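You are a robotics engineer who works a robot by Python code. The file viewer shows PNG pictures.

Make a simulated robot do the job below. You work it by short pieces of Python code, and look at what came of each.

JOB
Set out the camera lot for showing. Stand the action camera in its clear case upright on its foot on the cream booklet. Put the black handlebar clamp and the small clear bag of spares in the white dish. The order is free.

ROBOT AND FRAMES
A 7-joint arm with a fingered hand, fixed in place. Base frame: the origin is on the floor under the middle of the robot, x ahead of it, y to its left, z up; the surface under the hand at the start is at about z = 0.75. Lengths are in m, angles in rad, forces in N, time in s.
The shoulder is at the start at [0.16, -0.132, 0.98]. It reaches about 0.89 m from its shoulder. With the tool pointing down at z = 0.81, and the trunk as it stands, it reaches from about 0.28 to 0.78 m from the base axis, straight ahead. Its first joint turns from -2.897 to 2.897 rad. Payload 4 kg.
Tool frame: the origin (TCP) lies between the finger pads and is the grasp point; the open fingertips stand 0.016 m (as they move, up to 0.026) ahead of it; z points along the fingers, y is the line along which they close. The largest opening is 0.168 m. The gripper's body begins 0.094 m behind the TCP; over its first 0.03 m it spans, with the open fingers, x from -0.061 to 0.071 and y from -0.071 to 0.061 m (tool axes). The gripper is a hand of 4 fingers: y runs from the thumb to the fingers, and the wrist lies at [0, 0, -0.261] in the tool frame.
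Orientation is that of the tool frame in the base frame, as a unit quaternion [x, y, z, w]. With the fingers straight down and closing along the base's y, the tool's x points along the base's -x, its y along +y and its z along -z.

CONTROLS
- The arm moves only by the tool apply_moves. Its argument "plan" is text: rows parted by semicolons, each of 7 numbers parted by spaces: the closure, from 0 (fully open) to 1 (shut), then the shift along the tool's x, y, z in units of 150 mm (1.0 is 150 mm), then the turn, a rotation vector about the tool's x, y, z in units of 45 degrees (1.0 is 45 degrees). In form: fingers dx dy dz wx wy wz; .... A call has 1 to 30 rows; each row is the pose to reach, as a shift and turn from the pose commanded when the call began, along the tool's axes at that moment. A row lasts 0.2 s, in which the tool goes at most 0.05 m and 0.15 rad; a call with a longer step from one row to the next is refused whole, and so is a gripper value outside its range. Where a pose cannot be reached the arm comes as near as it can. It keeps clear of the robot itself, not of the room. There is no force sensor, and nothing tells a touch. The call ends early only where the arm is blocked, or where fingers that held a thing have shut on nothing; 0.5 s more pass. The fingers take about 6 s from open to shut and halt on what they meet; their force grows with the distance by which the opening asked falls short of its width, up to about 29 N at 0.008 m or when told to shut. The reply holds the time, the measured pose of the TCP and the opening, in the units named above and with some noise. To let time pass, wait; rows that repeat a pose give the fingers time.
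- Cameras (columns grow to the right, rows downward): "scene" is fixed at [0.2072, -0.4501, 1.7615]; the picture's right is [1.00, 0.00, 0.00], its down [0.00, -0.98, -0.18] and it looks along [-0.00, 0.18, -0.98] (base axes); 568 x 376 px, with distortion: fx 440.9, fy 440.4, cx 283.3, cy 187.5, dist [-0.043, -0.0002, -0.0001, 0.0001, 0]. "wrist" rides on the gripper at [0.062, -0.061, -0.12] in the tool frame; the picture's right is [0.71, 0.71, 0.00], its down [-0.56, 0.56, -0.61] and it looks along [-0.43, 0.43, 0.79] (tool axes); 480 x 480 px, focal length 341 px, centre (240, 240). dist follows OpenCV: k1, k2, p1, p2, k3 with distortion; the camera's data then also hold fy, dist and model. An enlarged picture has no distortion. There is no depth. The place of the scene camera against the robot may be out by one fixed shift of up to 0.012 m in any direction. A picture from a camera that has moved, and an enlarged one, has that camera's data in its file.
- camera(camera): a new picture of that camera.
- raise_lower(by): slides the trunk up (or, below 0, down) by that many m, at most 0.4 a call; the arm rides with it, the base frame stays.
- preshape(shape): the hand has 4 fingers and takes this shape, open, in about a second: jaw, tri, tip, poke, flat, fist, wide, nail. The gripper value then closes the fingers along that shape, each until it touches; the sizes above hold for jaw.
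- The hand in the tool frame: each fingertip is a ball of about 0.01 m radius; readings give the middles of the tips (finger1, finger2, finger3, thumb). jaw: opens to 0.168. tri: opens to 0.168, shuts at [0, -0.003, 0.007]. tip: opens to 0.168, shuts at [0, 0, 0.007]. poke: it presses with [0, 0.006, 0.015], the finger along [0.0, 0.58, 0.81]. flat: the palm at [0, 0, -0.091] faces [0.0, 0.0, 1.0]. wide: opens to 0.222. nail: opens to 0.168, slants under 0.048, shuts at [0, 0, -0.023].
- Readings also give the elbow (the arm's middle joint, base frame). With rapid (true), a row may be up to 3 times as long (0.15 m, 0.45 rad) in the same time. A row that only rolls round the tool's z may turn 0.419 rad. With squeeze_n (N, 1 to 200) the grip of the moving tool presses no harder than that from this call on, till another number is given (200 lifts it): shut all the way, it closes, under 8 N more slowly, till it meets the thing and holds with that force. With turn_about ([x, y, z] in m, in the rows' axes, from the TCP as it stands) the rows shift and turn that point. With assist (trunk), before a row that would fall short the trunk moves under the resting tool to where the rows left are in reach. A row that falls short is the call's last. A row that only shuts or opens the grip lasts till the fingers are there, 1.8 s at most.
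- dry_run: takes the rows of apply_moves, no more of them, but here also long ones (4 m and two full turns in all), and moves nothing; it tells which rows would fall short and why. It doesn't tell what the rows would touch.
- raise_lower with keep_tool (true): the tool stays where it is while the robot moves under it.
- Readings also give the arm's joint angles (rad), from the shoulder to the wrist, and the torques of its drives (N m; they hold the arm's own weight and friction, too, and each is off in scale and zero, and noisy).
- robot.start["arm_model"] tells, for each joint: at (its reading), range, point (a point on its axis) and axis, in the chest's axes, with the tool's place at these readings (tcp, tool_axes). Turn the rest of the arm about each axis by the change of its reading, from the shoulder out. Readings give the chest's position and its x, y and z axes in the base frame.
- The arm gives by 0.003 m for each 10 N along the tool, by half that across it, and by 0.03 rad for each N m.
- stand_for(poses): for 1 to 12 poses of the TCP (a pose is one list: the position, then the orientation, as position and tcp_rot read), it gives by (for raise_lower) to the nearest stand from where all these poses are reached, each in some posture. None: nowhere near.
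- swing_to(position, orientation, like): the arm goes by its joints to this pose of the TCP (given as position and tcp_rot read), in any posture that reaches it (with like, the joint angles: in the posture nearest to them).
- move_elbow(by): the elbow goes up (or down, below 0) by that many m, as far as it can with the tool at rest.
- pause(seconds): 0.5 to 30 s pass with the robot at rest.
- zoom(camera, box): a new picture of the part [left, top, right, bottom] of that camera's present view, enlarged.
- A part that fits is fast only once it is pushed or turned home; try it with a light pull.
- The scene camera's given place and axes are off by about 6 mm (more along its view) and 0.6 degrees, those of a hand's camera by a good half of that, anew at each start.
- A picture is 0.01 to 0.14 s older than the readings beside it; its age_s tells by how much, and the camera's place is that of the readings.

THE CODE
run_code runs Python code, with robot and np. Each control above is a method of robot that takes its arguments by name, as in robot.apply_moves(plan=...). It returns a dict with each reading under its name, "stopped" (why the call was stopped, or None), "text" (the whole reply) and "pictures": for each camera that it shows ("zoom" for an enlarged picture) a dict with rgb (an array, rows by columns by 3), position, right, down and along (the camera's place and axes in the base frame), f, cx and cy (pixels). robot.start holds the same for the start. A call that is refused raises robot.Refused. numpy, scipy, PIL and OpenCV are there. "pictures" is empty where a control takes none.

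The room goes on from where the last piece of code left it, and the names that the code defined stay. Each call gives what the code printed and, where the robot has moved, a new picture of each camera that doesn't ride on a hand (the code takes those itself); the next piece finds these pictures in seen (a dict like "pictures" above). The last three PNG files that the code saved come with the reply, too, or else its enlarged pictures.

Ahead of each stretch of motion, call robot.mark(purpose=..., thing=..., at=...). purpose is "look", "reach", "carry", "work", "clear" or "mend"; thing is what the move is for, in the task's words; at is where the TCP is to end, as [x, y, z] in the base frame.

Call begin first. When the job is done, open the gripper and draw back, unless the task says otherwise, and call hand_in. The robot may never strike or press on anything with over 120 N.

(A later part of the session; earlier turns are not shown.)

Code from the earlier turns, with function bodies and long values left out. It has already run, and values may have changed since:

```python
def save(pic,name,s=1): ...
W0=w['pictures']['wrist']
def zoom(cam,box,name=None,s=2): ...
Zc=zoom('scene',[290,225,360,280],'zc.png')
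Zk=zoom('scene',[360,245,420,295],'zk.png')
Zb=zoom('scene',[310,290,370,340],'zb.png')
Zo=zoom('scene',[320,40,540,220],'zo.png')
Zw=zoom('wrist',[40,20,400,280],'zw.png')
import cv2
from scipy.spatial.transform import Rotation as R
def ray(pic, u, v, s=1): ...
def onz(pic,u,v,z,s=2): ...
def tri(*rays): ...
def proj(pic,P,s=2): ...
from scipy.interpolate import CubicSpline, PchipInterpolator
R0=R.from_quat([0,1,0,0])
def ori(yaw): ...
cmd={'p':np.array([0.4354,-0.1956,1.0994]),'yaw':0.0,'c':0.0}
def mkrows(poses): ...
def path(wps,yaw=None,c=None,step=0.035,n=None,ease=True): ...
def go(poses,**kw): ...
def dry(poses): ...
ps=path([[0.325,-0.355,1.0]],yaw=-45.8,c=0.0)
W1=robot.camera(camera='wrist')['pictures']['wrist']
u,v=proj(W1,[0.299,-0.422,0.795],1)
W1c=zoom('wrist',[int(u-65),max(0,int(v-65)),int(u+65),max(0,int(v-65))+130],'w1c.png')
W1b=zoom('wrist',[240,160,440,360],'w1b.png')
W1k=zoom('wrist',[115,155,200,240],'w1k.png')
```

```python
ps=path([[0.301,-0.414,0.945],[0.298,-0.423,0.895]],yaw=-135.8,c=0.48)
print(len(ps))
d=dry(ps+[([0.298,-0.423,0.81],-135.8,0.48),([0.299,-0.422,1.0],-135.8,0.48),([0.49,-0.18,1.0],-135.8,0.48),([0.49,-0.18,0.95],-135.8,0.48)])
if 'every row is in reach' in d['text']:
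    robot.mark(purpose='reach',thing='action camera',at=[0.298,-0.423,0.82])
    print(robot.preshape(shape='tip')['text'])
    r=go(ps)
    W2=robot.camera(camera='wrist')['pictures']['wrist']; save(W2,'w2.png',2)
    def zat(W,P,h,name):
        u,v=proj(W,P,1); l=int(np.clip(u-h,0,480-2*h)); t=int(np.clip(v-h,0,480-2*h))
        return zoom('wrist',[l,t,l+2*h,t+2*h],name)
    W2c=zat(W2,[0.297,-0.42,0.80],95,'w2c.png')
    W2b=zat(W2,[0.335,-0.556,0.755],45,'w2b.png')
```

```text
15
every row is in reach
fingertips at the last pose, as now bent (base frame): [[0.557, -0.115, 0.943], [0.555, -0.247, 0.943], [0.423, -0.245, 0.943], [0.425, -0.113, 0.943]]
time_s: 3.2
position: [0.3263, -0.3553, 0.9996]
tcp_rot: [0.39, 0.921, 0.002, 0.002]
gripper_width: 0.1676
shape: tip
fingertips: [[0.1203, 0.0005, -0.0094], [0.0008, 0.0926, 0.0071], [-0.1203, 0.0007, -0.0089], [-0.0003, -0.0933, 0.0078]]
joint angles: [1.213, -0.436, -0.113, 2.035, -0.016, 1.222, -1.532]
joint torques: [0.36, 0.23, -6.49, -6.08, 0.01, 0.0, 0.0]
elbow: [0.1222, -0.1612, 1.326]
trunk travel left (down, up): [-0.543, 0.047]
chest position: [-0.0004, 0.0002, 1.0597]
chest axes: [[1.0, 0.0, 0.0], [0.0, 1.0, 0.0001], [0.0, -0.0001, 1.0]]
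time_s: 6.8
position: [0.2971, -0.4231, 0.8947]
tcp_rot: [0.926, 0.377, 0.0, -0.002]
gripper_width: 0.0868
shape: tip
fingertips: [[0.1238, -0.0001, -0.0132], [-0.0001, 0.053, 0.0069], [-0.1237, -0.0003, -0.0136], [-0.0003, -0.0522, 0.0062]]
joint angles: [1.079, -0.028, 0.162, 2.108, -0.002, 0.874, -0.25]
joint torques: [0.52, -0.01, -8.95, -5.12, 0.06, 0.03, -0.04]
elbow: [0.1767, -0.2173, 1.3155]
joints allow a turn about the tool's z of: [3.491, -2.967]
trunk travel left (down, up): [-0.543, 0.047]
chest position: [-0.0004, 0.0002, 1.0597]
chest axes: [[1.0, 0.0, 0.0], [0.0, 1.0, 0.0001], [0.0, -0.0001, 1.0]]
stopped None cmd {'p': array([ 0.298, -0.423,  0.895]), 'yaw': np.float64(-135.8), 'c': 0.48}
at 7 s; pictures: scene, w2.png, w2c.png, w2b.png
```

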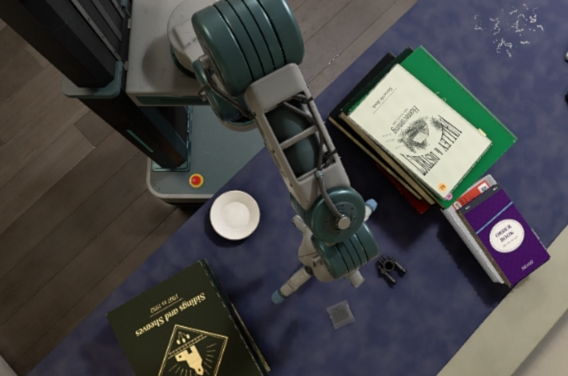

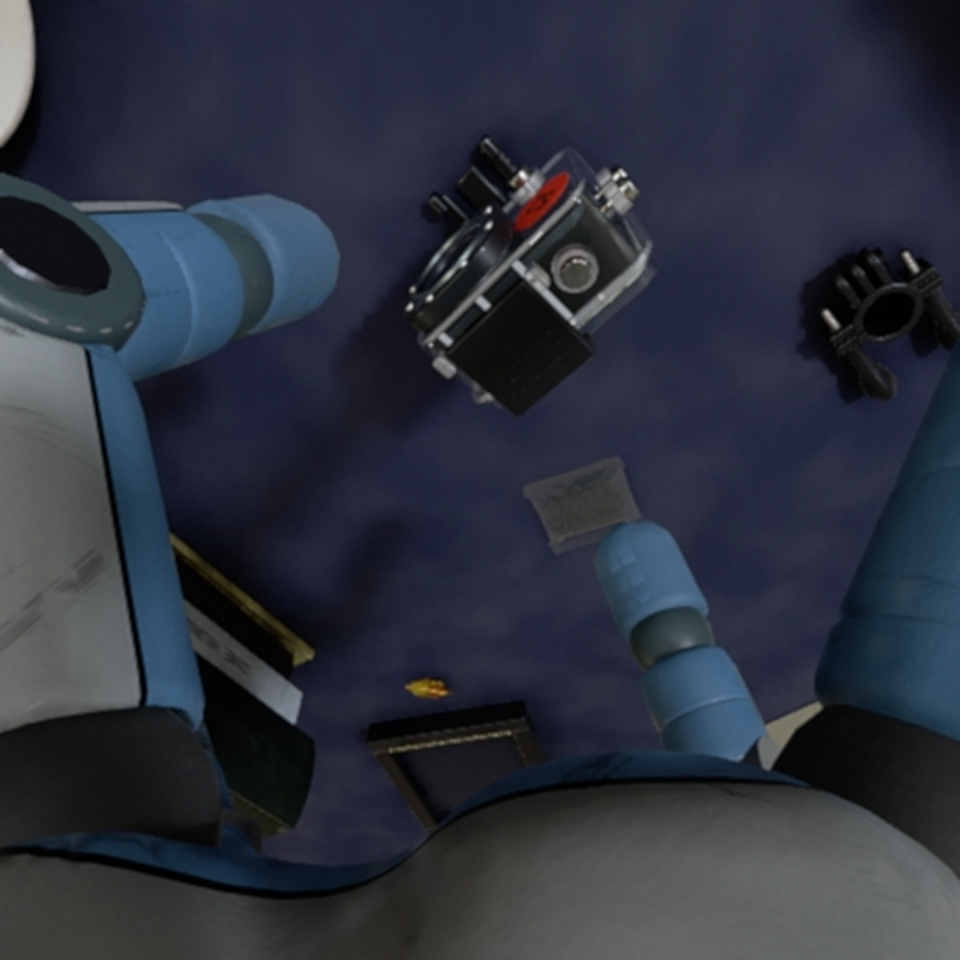

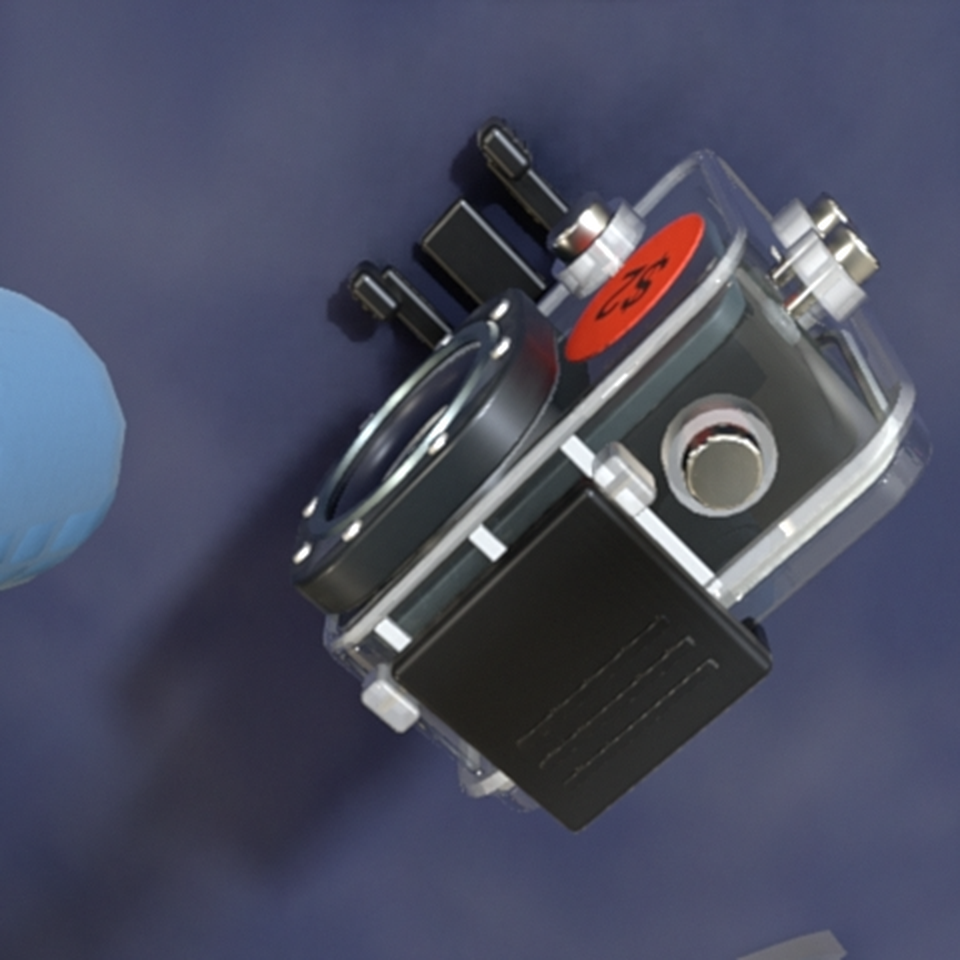

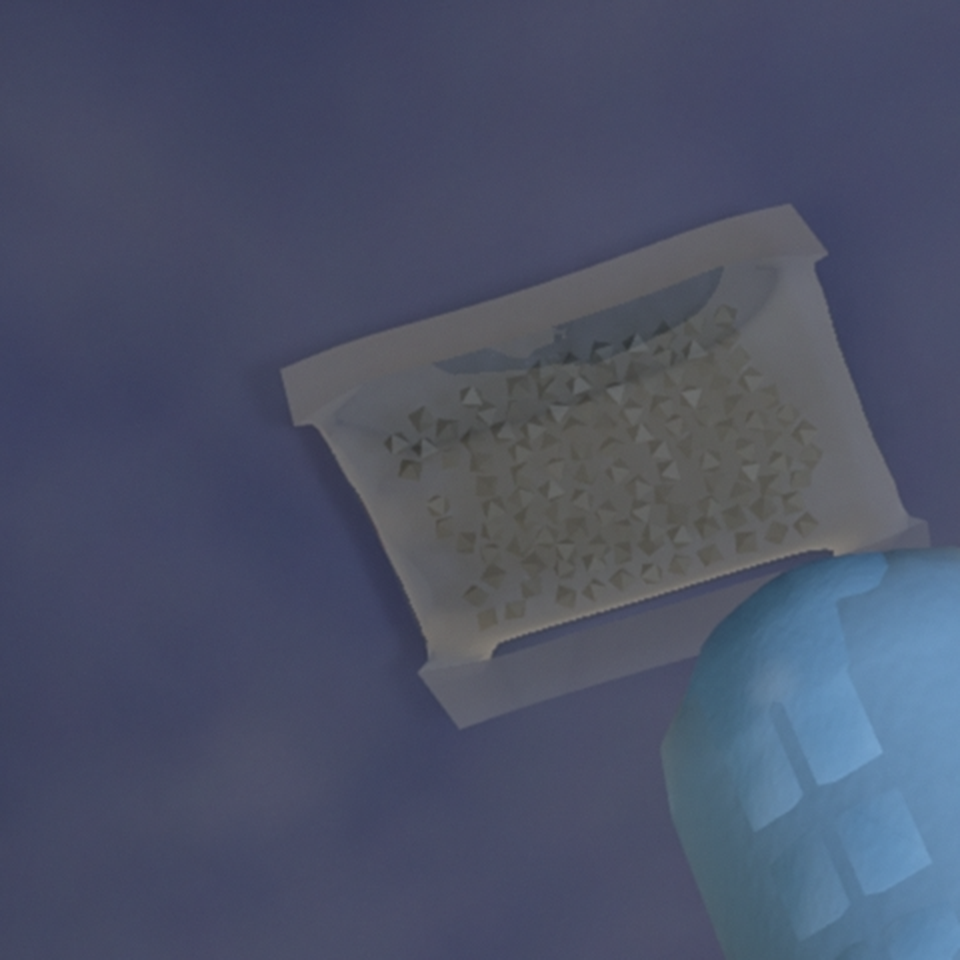

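```python
W2k=zat(W2,[0.445,-0.455,0.765],50,'w2k.png')
for P in (W0,Zw,W1,W1c,W1b,W1k,W2,W2c,W2b,W2k): print(P['position'],P['along'],P['right'])
```

```text
[ 0.3737 -0.2576  1.2188] [ 0.4349  0.4357 -0.7881] [-0.7079  0.7063 -0.0002]
[ 0.3737 -0.2576  1.2188] [ 0.4349  0.4357 -0.7881] [-0.7079  0.7063 -0.0002]
[ 0.238  -0.3545  1.1193] [ 0.6178 -0.006  -0.7863] [0.0156 0.9998 0.0046]
[ 0.238  -0.3545  1.1193] [ 0.6178 -0.006  -0.7863] [0.0156 0.9998 0.0046]
[ 0.238  -0.3545  1.1193] [ 0.6178 -0.006  -0.7863] [0.0156 0.9998 0.0046]
[ 0.238  -0.3545  1.1193] [ 0.6178 -0.006  -0.7863] [0.0156 0.9998 0.0046]
[ 0.2979 -0.337   1.0131] [-0.0087 -0.6121 -0.7907] [ 0.9999 -0.0135 -0.0006]
[ 0.2979 -0.337   1.0131] [-0.0087 -0.6121 -0.7907] [ 0.9999 -0.0135 -0.0006]
[ 0.2979 -0.337   1.0131] [-0.0087 -0.6121 -0.7907] [ 0.9999 -0.0135 -0.0006]
[ 0.2979 -0.337   1.0131] [-0.0087 -0.6121 -0.7907] [ 0.9999 -0.0135 -0.0006]
at 7 s; pictures: w2k.png
```

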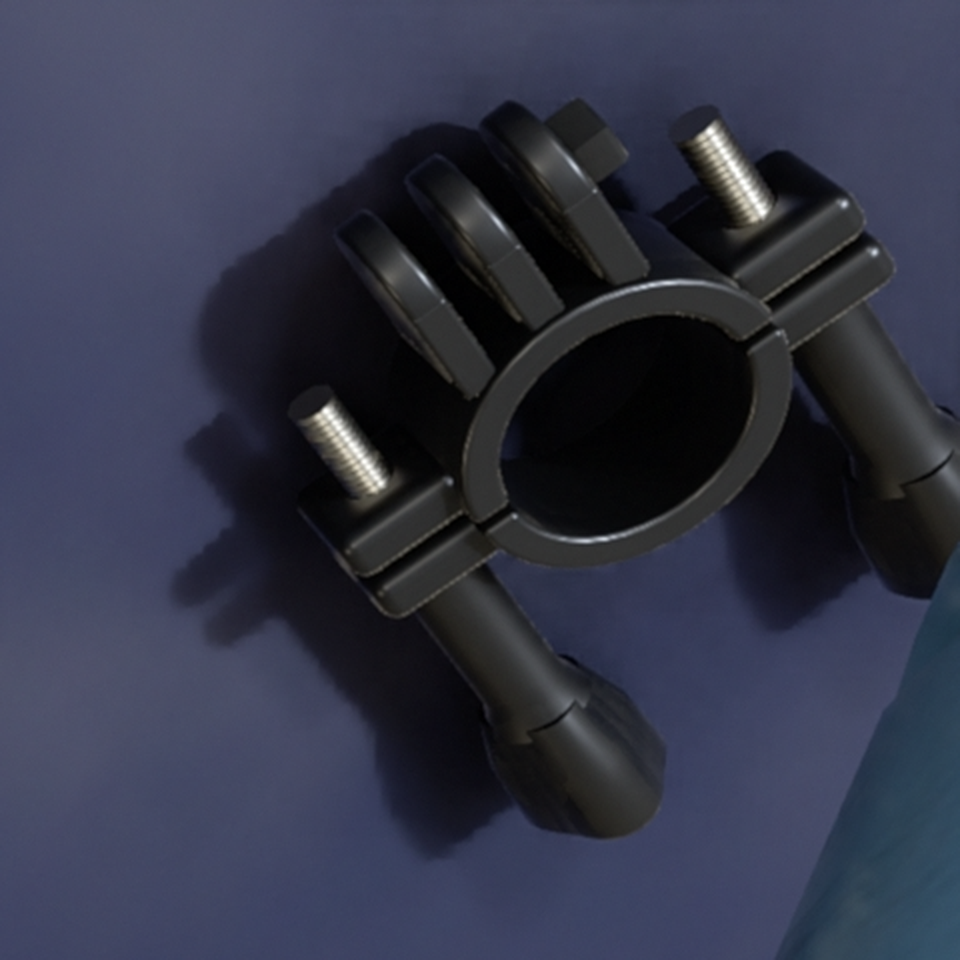

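```python
from scipy.optimize import least_squares
obs={}
def add(n,*a):
    obs.setdefault(n,[]).extend(a)
for n,a,b,c in [('sticker',(611,616),(131,240),(281,765)),('T',(434,479),(436,208),(675,482)),('T top',(534,570),(243,212),(402,658))]:
    add(n,('s',Zo,a),('w0',Zw,b),('w1',W1b,c))
for n,a,b in [('line end',(325,312),(707,283)),('line end2',(425,204),(692,476)),('V',(593,317),(453,511)),('green corner',(929,417),(147,654))]:
    add(n,('s',Zo,a),('w0',Zw,b))
for n,a,b,c in [('topbtn',(679,277),(577,749),(724,473)),('latch FL',(436,443),(283,366),(394,672)),('latch FR',(583,296),(541,598),(591,487)),('latch BR',(733,440),(370,819),(773,662)),('latch BL',(583,594),(117,603),(575,831)),('sidebtn',(768,175),(765,832),(862,250)),('frontbtn',(553,192),(738,512),(577,224)),('foot mid L',(411,270),(667,273),(420,241)),('foot mid R',(442,238),(713,323),(463,200)),('prongL',(368,311),(603,211),(376,294)),('prongR',(483,194),(772,382),(505,153)),('tab1',(426,435),(310,347),(393,634)),('tab2',(500,356),(442,471),(488,543)),('tab3',(570,287),(555,578),(578,453))]:
    add(n,('s',Zc,a),('w1',W1c,b),('w2',W2c,c))
for n,b,c in [('scr1',(365,197),(301,553)),('scr2',(427,293),(351,531)),('scr3',(541,405),(438,444)),('scr4',(634,461),(499,348)),('scr5',(652,435),(499,310)),('scr6',(394,179),(310,508)),('scr7',(596,346),(443,342)),('red',(705,606),(635,287))]:
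    add(n,('w1',W1c,b),('w2',W2c,c))
for n,a,b,c in [('ring',(551,313),(515,491),(628,424)),('gapL',(494,370),(426,431),(495,521)),('gapR',(603,262),(597,559),(762,338)),('boltL',(392,318),(484,274),(311,403)),('boltR',(541,163),(732,464),(694,126))]:
    add(n,('s',Zk,a),('w1',W1k,b),('w2',W2k,c))
for n,a,c in [('bag1',(365,272),(281,369)),('bag2',(659,146),(791,204)),('bag4',(499,591),(461,728)),('bag1i',(375,324),(294,424)),('bag2i',(688,190),(828,253)),('bag4i',(467,545),(418,672)),('bead1',(585,319),(691,397)),('bead2',(519,353),(561,412))]:
    add(n,('s',Zb,a),('w2',W2b,c))
def camcorr(pic,key,x,views):
    Rm=np.array([pic['right'],pic['down'],pic['along']]).T
    U,_,Vt=np.linalg.svd(Rm); Rm=U@Vt
    if key=='s': dt,dr=x[0:3],x[3:6]
    else:
        dt,dr=x[6:9].copy(),x[9:12].copy()
        if key in views:
            i=12+6*views.index(key); dt=dt+x[i:i+3]; dr=dr+x[i+3:i+6]
    R2=Rm@R.from_rotvec(dr).as_matrix()
    q=dict(pic); q['position']=pic['position']+Rm@dt; q['right'],q['down'],q['along']=R2.T
    return q
flat=[['sticker','T','T top','line end','line end2','V'],['latch FL','latch FR','latch BR','latch BL'],['tab1','tab2','tab3']]
def BA(verbose=True):
    global X,VIEWS,PT
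    names=list(obs); views=sorted({k for n in names for k,_,_ in obs[n] if k!='s'}); nc=12+6*len(views)
    x0=np.r_[np.zeros(nc),np.concatenate([tri(*[ray(p,*uv,2) for k,p,uv in obs[n]])[0] for n in names])]
    sig=np.r_[[.007,.007,.01],[.008]*3,[.0025]*3,[.005]*3,([.0005]*3+[.0018]*3)*len(views)]
    def res(x):
        r=list(x[:nc]/sig); cache={}
        for i,n in enumerate(names):
            P=x[nc+3*i:nc+3*i+3]
            for k,p,uv in obs[n]:
                if id(p) not in cache: cache[id(p)]=camcorr(p,k,x,views)
                r+=list((np.array(proj(cache[id(p)],P,2))-uv)/2.0)
        for g in flat:
            zz=np.array([x[nc+3*names.index(n)+2] for n in g]); r+=list((zz-zz.mean())/0.0005)
        return np.array(r)
    s=least_squares(res,x0,loss='soft_l1',f_scale=2,x_scale=0.001)
    C=np.linalg.inv(s.jac.T@s.jac); sd=np.sqrt(np.diag(C))
    X=s.x;VIEWS=views;PT={n:X[nc+3*i:nc+3*i+3] for i,n in enumerate(names)}
    print('cost',s.cost,len(s.fun)); print(X[:nc].reshape(-1,6))
    if verbose:
        for i,n in enumerate(names):
            e=max(np.abs(np.array(proj(camcorr(p,k,X,views),PT[n],2))-uv).max() for k,p,uv in obs[n])
            print(n,PT[n],sd[nc+3*i:nc+3*i+3],round(e,1))
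def cc(p,k): return camcorr(p,k,X,VIEWS)
BA()
```

```text
cost 74.16100527632139 255
[[ 0.0044  0.0008  0.0081 -0.0043  0.0075 -0.0002]
 [-0.0007  0.0024  0.0011 -0.0016 -0.0019 -0.0015]
 [ 0.      0.0003 -0.     -0.0013  0.0001 -0.0003]
 [-0.0001 -0.0006  0.0003  0.0016 -0.     -0.0001]
 [ 0.      0.0003 -0.0003 -0.0005 -0.0004  0.0002]]
sticker [ 0.5394 -0.2956  0.8802] [0.0017 0.0011 0.0032] 0.9
T [ 0.4548 -0.2264  0.8802] [0.0012 0.001  0.0032] 1.5
T top [ 0.5035 -0.273   0.8804] [0.0015 0.001  0.0032] 1.2
line end [ 0.4041 -0.1403  0.8803] [0.0012 0.0013 0.0032] 0.5
line end2 [ 0.4571 -0.0827  0.8803] [0.0016 0.0017 0.0032] 1.3
V [ 0.5399 -0.1421  0.8803] [0.0018 0.0016 0.0032] 0.1
green corner [ 0.7098 -0.1918  0.8734] [0.0039 0.0022 0.0053] 0.3
topbtn [ 0.3222 -0.4108  0.8307] [0.0007 0.0008 0.0032] 1.6
latch FL [ 0.2849 -0.4361  0.8277] [0.0007 0.0008 0.003 ] 1.2
latch FR [ 0.3077 -0.4134  0.8274] [0.0007 0.0008 0.0031] 3.5
latch BR [ 0.3303 -0.4355  0.8276] [0.0008 0.0009 0.003 ] 1.7
latch BL [ 0.3071 -0.4587  0.8278] [0.0008 0.0009 0.003 ] 1.0
sidebtn [ 0.3392 -0.3939  0.807 ] [0.0007 0.0008 0.0033] 2.8
frontbtn [ 0.3075 -0.3958  0.7873] [0.0007 0.0008 0.0033] 0.7
foot mid L [ 0.2869 -0.4065  0.7522] [0.0007 0.0008 0.0035] 2.1
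foot mid R [ 0.2928 -0.4013  0.7506] [0.0007 0.0008 0.0035] 1.2
prongL [ 0.28   -0.4134  0.7532] [0.0007 0.0009 0.0034] 0.2
prongR [ 0.2989 -0.3942  0.7552] [0.0007 0.0008 0.0035] 2.2
tab1 [ 0.2843 -0.4347  0.8206] [0.0007 0.0008 0.0031] 1.3
tab2 [ 0.2961 -0.4229  0.8208] [0.0007 0.0008 0.0031] 3.0
tab3 [ 0.3068 -0.4122  0.8209] [0.0007 0.0008 0.0031] 1.8
scr1 [ 0.2725 -0.4298  0.8073] [0.0007 0.0009 0.0032] 0.3
scr2 [ 0.2799 -0.4223  0.8181] [0.0007 0.0008 0.0032] 0.2
scr3 [ 0.2906 -0.4121  0.8175] [0.0007 0.0008 0.0033] 0.1
scr4 [ 0.2978 -0.4043  0.8081] [0.0007 0.0008 0.0034] 0.6
scr5 [ 0.2979 -0.4042  0.7935] [0.0007 0.0008 0.0034] 0.3
scr6 [ 0.2724 -0.4298  0.7925] [0.0007 0.0009 0.0033] 0.0
scr7 [ 0.2904 -0.4114  0.7822] [0.0007 0.0009 0.0034] 0.3
red [ 0.3137 -0.3984  0.8052] [0.0007 0.0008 0.0035] 0.3
ring [ 0.4536 -0.4536  0.7649] [0.0012 0.0012 0.0033] 2.0
gapL [ 0.445  -0.4616  0.766 ] [0.0012 0.0012 0.0033] 3.8
gapR [ 0.4614 -0.4461  0.7656] [0.0013 0.0012 0.0033] 1.3
boltL [ 0.4312 -0.4546  0.758 ] [0.0011 0.0012 0.0033] 1.3
boltR [ 0.4543 -0.4316  0.7583] [0.0012 0.0011 0.0033] 1.5
bag1 [ 0.3142 -0.5458  0.7549] [0.0011 0.0014 0.0032] 1.2
bag2 [ 0.3584 -0.5275  0.7553] [0.0011 0.0014 0.0032] 0.0
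bag4 [ 0.3332 -0.5912  0.7549] [0.0012 0.0016 0.0033] 2.2
bag1i [ 0.3157 -0.5534  0.7536] [0.0011 0.0015 0.0032] 1.5
bag2i [ 0.3627 -0.534   0.7538] [0.0011 0.0014 0.0033] 0.7
bag4i [ 0.3287 -0.5849  0.7536] [0.0012 0.0016 0.0033] 2.2
bead1 [ 0.3523 -0.5528  0.7508] [0.0012 0.0015 0.0033] 32.5
bead2 [ 0.3411 -0.5583  0.7461] [0.0012 0.0015 0.0033] 20.0
at 7 s; pictures: none, as the robot has not moved
```

```python
del obs['bead1'],obs['bead2']
BA()
tips=np.array(r['fingertips']); Rt=R.from_quat(r['tcp_rot']); pt=np.array(r['position'])
im=cv2.resize(W2['rgb'],None,fx=2,fy=2,interpolation=cv2.INTER_CUBIC).copy()
for P,col in ((W2,(255,0,0)),(cc(W2,'w2'),(0,255,0))):
    for t in tips:
        q=pt+Rt.apply(t); u,v=proj(P,q,2); dd=(q-P['position'])@P['along']
        cv2.circle(im,(int(u),int(v)),int(0.0095/dd*P['f']*2),col,1)
    for t in ([0.3083,-0.4257,0.808],[0.3083-.016,-0.4257+.016,0.808],[0.3083+.016,-0.4257-.016,0.808]):
        u,v=proj(P,t,2); cv2.circle(im,(int(u),int(v)),4,col,1)
save(im,'ov.png')
```

```text
cost 25.23220823569856 247
[[ 0.005   0.0013  0.0078 -0.0035  0.007   0.0003]
 [-0.0009  0.0024  0.0011 -0.002  -0.0014 -0.0017]
 [-0.      0.0003 -0.     -0.0014 -0.     -0.0002]
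 [-0.0001 -0.0006  0.0003  0.0017 -0.0001  0.0001]
 [ 0.      0.0003 -0.0003 -0.0005 -0.0001 -0.0001]]
sticker [ 0.5395 -0.2956  0.8802] [0.0017 0.0011 0.0032] 0.9
T [ 0.455  -0.2264  0.8801] [0.0012 0.001  0.0032] 1.6
T top [ 0.5037 -0.2729  0.8803] [0.0015 0.001  0.0032] 1.2
line end [ 0.4043 -0.1403  0.8802] [0.0012 0.0013 0.0032] 0.6
line end2 [ 0.4573 -0.0826  0.8802] [0.0015 0.0017 0.0032] 1.3
V [ 0.5401 -0.142   0.8802] [0.0018 0.0016 0.0032] 0.1
green corner [ 0.7102 -0.1918  0.8732] [0.0039 0.0022 0.0052] 0.1
topbtn [ 0.3222 -0.4107  0.831 ] [0.0007 0.0008 0.0031] 1.5
latch FL [ 0.2849 -0.436   0.828 ] [0.0007 0.0008 0.003 ] 1.1
latch FR [ 0.3077 -0.4134  0.8277] [0.0007 0.0008 0.0031] 3.4
latch BR [ 0.3303 -0.4355  0.8278] [0.0008 0.0009 0.003 ] 1.7
latch BL [ 0.3071 -0.4586  0.8281] [0.0008 0.0009 0.003 ] 0.9
sidebtn [ 0.3391 -0.3939  0.8074] [0.0007 0.0008 0.0033] 2.7
frontbtn [ 0.3075 -0.3957  0.7878] [0.0007 0.0008 0.0033] 0.8
foot mid L [ 0.2869 -0.4064  0.7529] [0.0007 0.0008 0.0034] 1.7
foot mid R [ 0.2927 -0.4013  0.7513] [0.0007 0.0008 0.0035] 1.5
prongL [ 0.28   -0.4133  0.7538] [0.0007 0.0009 0.0034] 0.5
prongR [ 0.2989 -0.3941  0.756 ] [0.0007 0.0008 0.0035] 2.2
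tab1 [ 0.2843 -0.4347  0.8209] [0.0007 0.0008 0.0031] 1.3
tab2 [ 0.2961 -0.4228  0.8212] [0.0007 0.0008 0.0031] 3.0
tab3 [ 0.3067 -0.4122  0.8212] [0.0007 0.0008 0.0031] 1.9
scr1 [ 0.2725 -0.4297  0.8076] [0.0007 0.0009 0.0032] 0.2
scr2 [ 0.2799 -0.4223  0.8184] [0.0007 0.0008 0.0032] 0.2
scr3 [ 0.2906 -0.4121  0.8178] [0.0007 0.0008 0.0032] 0.1
scr4 [ 0.2978 -0.4042  0.8085] [0.0007 0.0008 0.0033] 0.6
scr5 [ 0.2979 -0.4041  0.794 ] [0.0007 0.0008 0.0034] 0.3
scr6 [ 0.2724 -0.4297  0.7929] [0.0007 0.0009 0.0033] 0.1
scr7 [ 0.2904 -0.4114  0.7826] [0.0007 0.0009 0.0034] 0.3
red [ 0.3137 -0.3983  0.8056] [0.0007 0.0008 0.0035] 0.4
ring [ 0.4535 -0.4535  0.7651] [0.0012 0.0012 0.0033] 2.0
gapL [ 0.445  -0.4615  0.7662] [0.0012 0.0012 0.0033] 4.2
gapR [ 0.4613 -0.446   0.7658] [0.0013 0.0012 0.0033] 1.3
boltL [ 0.4311 -0.4545  0.7582] [0.0011 0.0012 0.0033] 1.1
boltR [ 0.4542 -0.4315  0.7585] [0.0012 0.0011 0.0033] 1.4
bag1 [ 0.3143 -0.5456  0.7553] [0.0011 0.0014 0.0032] 0.1
bag2 [ 0.3584 -0.5274  0.7557] [0.0011 0.0014 0.0032] 0.9
bag4 [ 0.3332 -0.5911  0.7553] [0.0012 0.0016 0.0032] 0.9
bag1i [ 0.3157 -0.5532  0.754 ] [0.0011 0.0015 0.0032] 0.4
bag2i [ 0.3627 -0.5339  0.7542] [0.0011 0.0014 0.0033] 0.1
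bag4i [ 0.3288 -0.5848  0.7539] [0.0012 0.0016 0.0032] 0.9
at 7 s; pictures: ov.png
```

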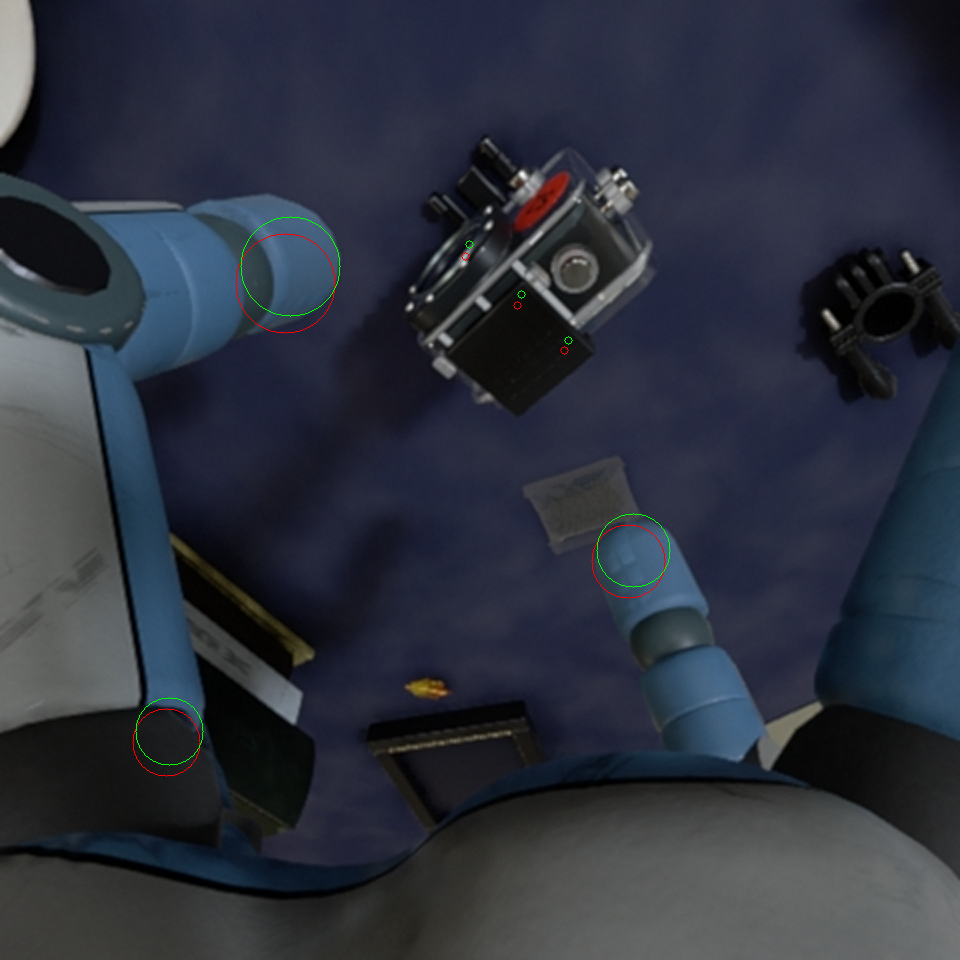

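```python
G=np.array([0.3087,-0.4257,0.815])
robot.mark(purpose='reach',thing='action camera',at=G.tolist())
ps=path([[0.3075,-0.4254,0.855],G],yaw=-135,c=0.6,n=5)
r=go(ps,squeeze_n=14)
W3=robot.camera(camera='wrist')['pictures']['wrist']; save(W3,'w3.png',2)
```

```text
time_s: 8.3
position: [0.3086, -0.4259, 0.8136]
tcp_rot: [0.924, 0.381, -0.002, 0.0]
gripper_width: 0.0651
shape: tip
fingertips: [[0.1238, -0.0001, -0.0132], [0.0001, 0.0431, 0.0072], [-0.1237, -0.0003, -0.0136], [-0.0004, -0.0432, 0.0062]]
joint angles: [1.056, -0.024, 0.389, 2.14, 0.005, 0.613, -0.244]
joint torques: [0.4, 0.12, -10.81, -4.0, -0.01, -0.07, 0.01]
elbow: [0.21, -0.2601, 1.2914]
joints allow a turn about the tool's z of: [3.491, -2.967]
trunk travel left (down, up): [-0.543, 0.047]
chest position: [-0.0005, 0.0003, 1.0597]
chest axes: [[1.0, 0.0, 0.0001], [0.0, 1.0, 0.0], [-0.0001, 0.0, 1.0]]
stopped None cmd {'p': array([ 0.3087, -0.4257,  0.815 ]), 'yaw': np.float64(-135.0), 'c': 0.6}
at 8 s; pictures: scene, w3.png
```

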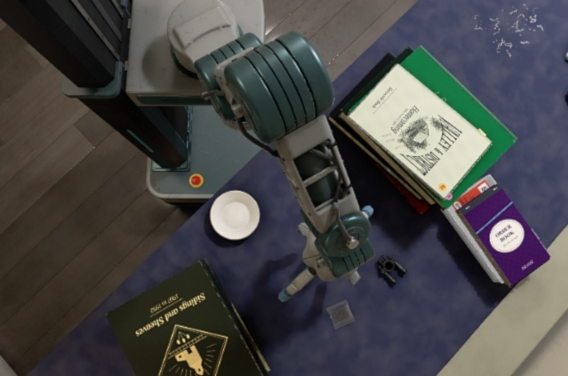

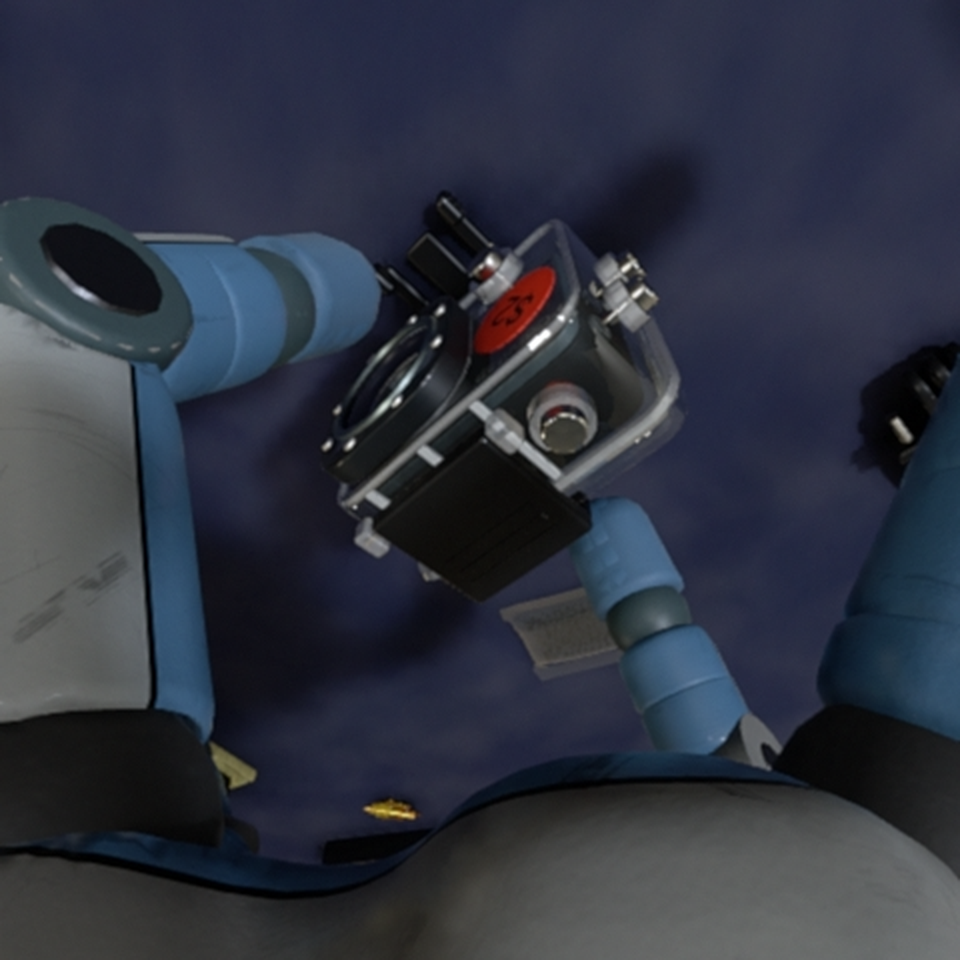

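```python
W3c=zoom('wrist',[140,85,360,305],'w3c.png')
r=go([(G,-135,1.0)],squeeze_n=14)
W4=robot.camera(camera='wrist')['pictures']['wrist']; save(W4,'w4.png',2)
W4c=zoom('wrist',[140,85,360,305],'w4c.png')
```

```text
time_s: 10.1
position: [0.3086, -0.426, 0.8132]
tcp_rot: [0.924, 0.381, -0.002, 0.0]
gripper_width: 0.042
shape: tip
fingertips: [[0.1133, -0.0004, -0.005], [0.0002, 0.03, 0.0062], [-0.1132, -0.0009, -0.005], [-0.0001, -0.0287, 0.006]]
joint angles: [1.056, -0.024, 0.389, 2.142, 0.005, 0.611, -0.244]
joint torques: [0.38, 0.1, -10.95, -4.51, 0.01, 0.0, 0.0]
elbow: [0.21, -0.2601, 1.2914]
joints allow a turn about the tool's z of: [3.491, -2.967]
trunk travel left (down, up): [-0.543, 0.047]
chest position: [-0.0004, 0.0001, 1.0597]
chest axes: [[1.0, 0.0, 0.0], [0.0, 1.0, 0.0002], [0.0, -0.0002, 1.0]]
stopped None cmd {'p': array([ 0.3087, -0.4257,  0.815 ]), 'yaw': -135, 'c': 1.0}
at 10 s; pictures: scene, w3c.png, w4.png, w4c.png
```

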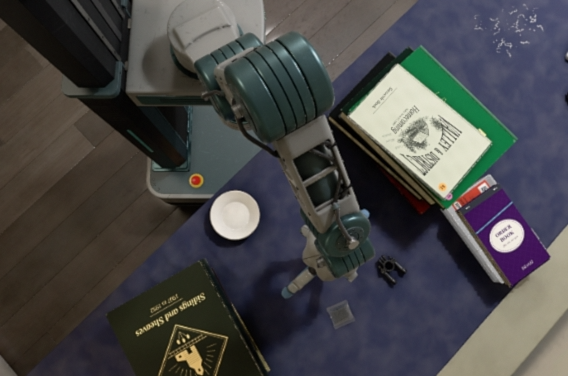

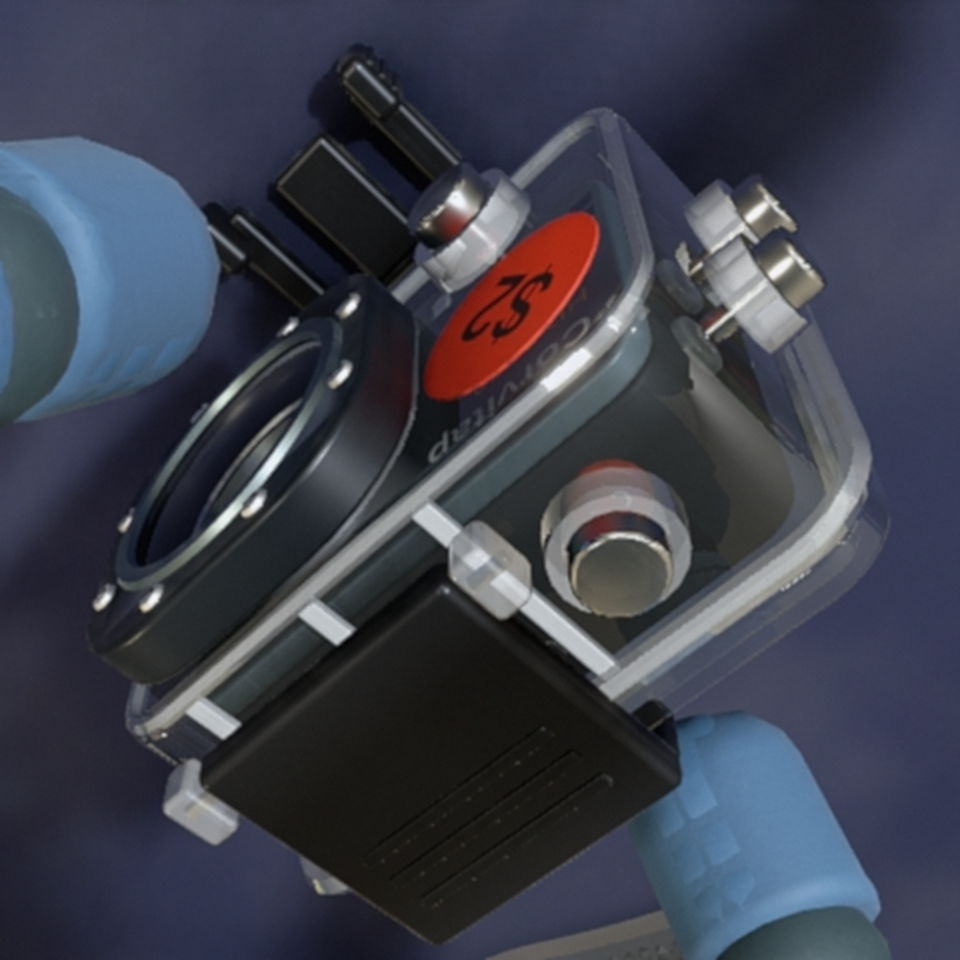

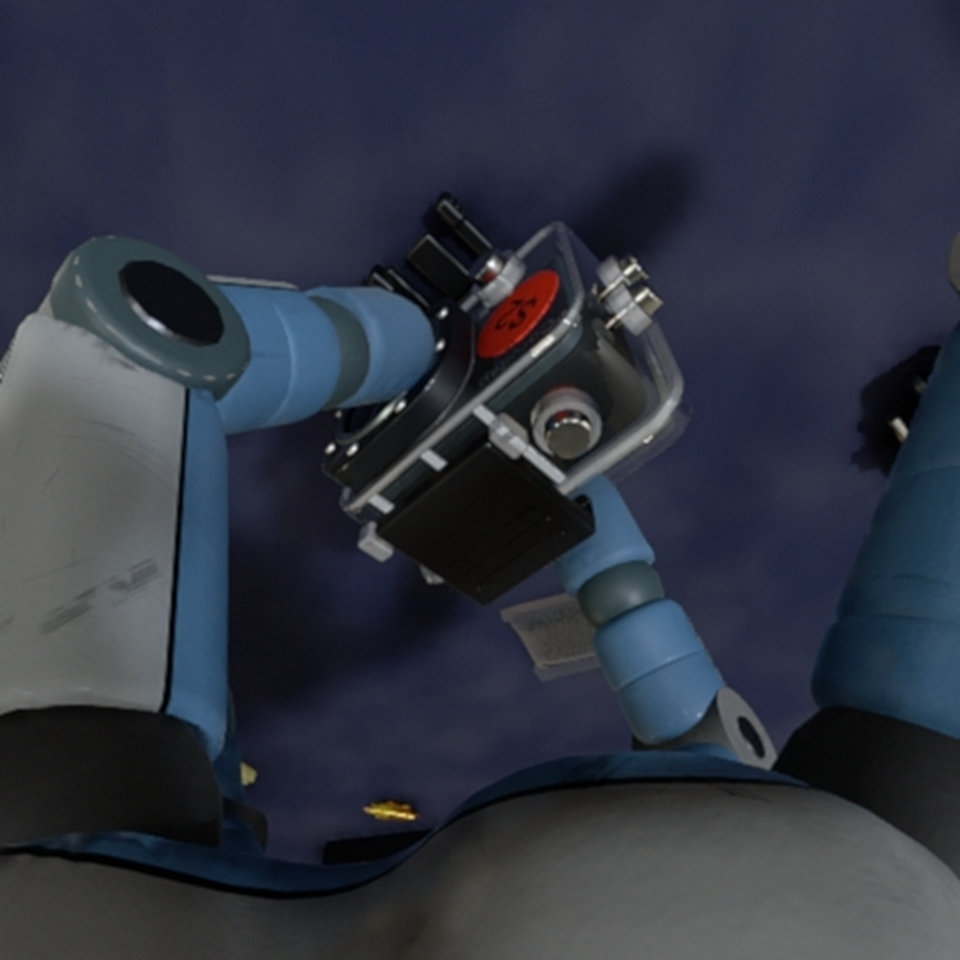

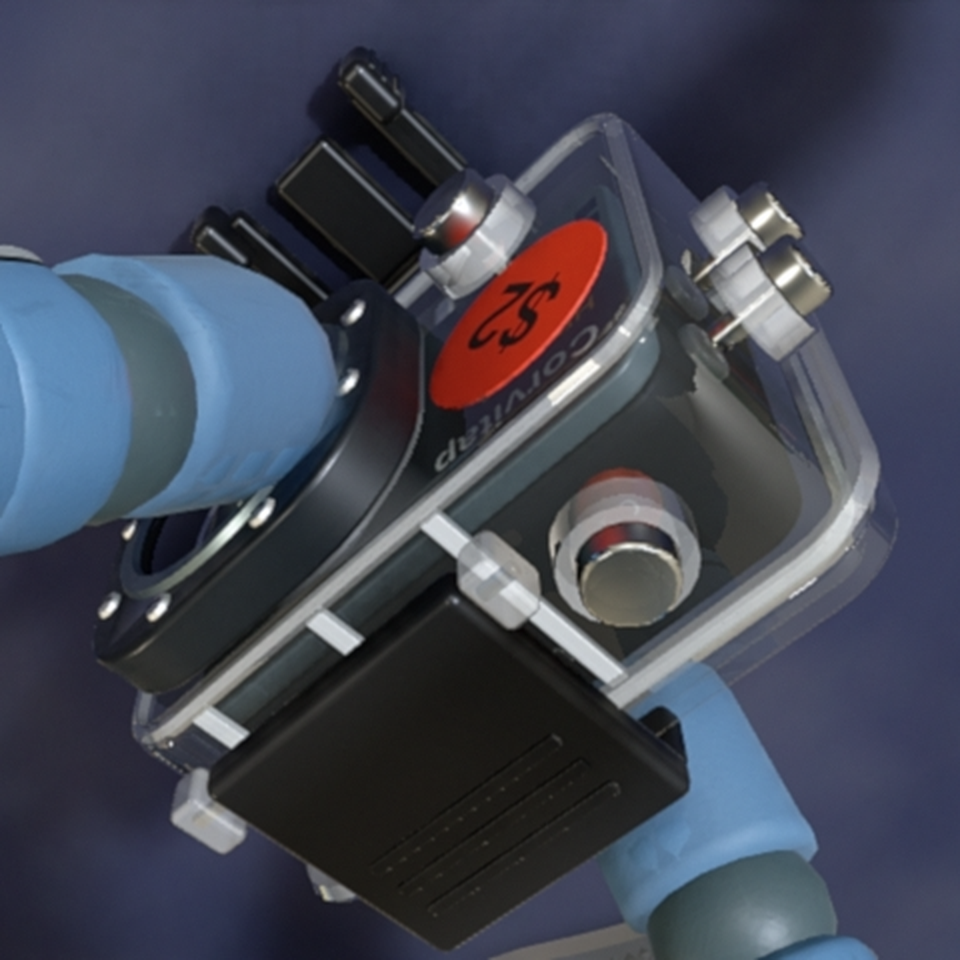

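```python
cs=[onz(cc(Zo,'s'),*q,0.8805) for q in [(222,324),(428,106),(817,433),(622,668)]]; print(cs,np.mean(cs,0))
B=np.array([0.498,-0.184])
robot.mark(purpose='carry',thing='action camera',at=[B[0],B[1],0.945])
ps=path([[0.3087,-0.4257,0.85],[0.325,-0.405,0.945],[0.385,-0.33,0.992],[0.47,-0.22,0.992],[B[0],B[1],0.962]],step=0.03)
print(len(ps)); print(np.array([p for p,_,_ in ps]))
r=go(ps)
W5=robot.camera(camera='wrist')['pictures']['wrist']; save(W5,'w5.png',2)
W5c=zoom('wrist',[140,85,360,305],'w5c.png')
```

```text
[array([ 0.3518, -0.1466,  0.8805]), array([ 0.4612, -0.0284,  0.8805]), array([ 0.649 , -0.2024,  0.8805]), array([ 0.5437, -0.3217,  0.8805])] [ 0.5014 -0.1748  0.8805]
20
[[ 0.3087 -0.4257  0.8273]
 [ 0.3087 -0.4257  0.8423]
 [ 0.3089 -0.4254  0.8599]
 [ 0.3105 -0.4234  0.8797]
 [ 0.3136 -0.4195  0.9013]
 [ 0.3184 -0.4134  0.9241]
 [ 0.3258 -0.404   0.9468]
 [ 0.3382 -0.3886  0.9649]
 [ 0.3532 -0.3698  0.9787]
 [ 0.3697 -0.3492  0.9884]
 [ 0.387  -0.3274  0.992 ]
 [ 0.4041 -0.3055  0.992 ]
 [ 0.4205 -0.2842  0.992 ]
 [ 0.4362 -0.2639  0.992 ]
 [ 0.4509 -0.2448  0.992 ]
 [ 0.4644 -0.2272  0.992 ]
 [ 0.4765 -0.2117  0.9897]
 [ 0.4856 -0.2     0.9804]
 [ 0.4924 -0.1911  0.9704]
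 [ 0.498  -0.184   0.962 ]]
time_s: 14.5
position: [0.4987, -0.1839, 0.9622]
tcp_rot: [0.923, 0.384, -0.001, -0.001]
gripper_width: 0.042
shape: tip
fingertips: [[0.0982, 0.0002, 0.0058], [0.0002, 0.03, 0.0062], [-0.0978, 0.0005, 0.0041], [-0.0001, -0.0287, 0.006]]
joint angles: [0.499, -0.157, 0.017, 2.028, 0.0, 1.101, 0.442]
joint torques: [0.63, 0.4, -8.79, -5.99, -0.1, -0.05, 0.02]
elbow: [0.2427, -0.0895, 1.3208]
joints allow a turn about the tool's z of: [2.793, -3.665]
trunk travel left (down, up): [-0.543, 0.047]
chest position: [-0.0002, 0.0002, 1.0597]
chest axes: [[1.0, 0.0, -0.0002], [0.0, 1.0, 0.0001], [0.0002, -0.0001, 1.0]]
stopped None cmd {'p': array([ 0.498, -0.184,  0.962]), 'yaw': np.float64(-135.0), 'c': 1.0}
at 14 s; pictures: scene, w5.png, w5c.png
```

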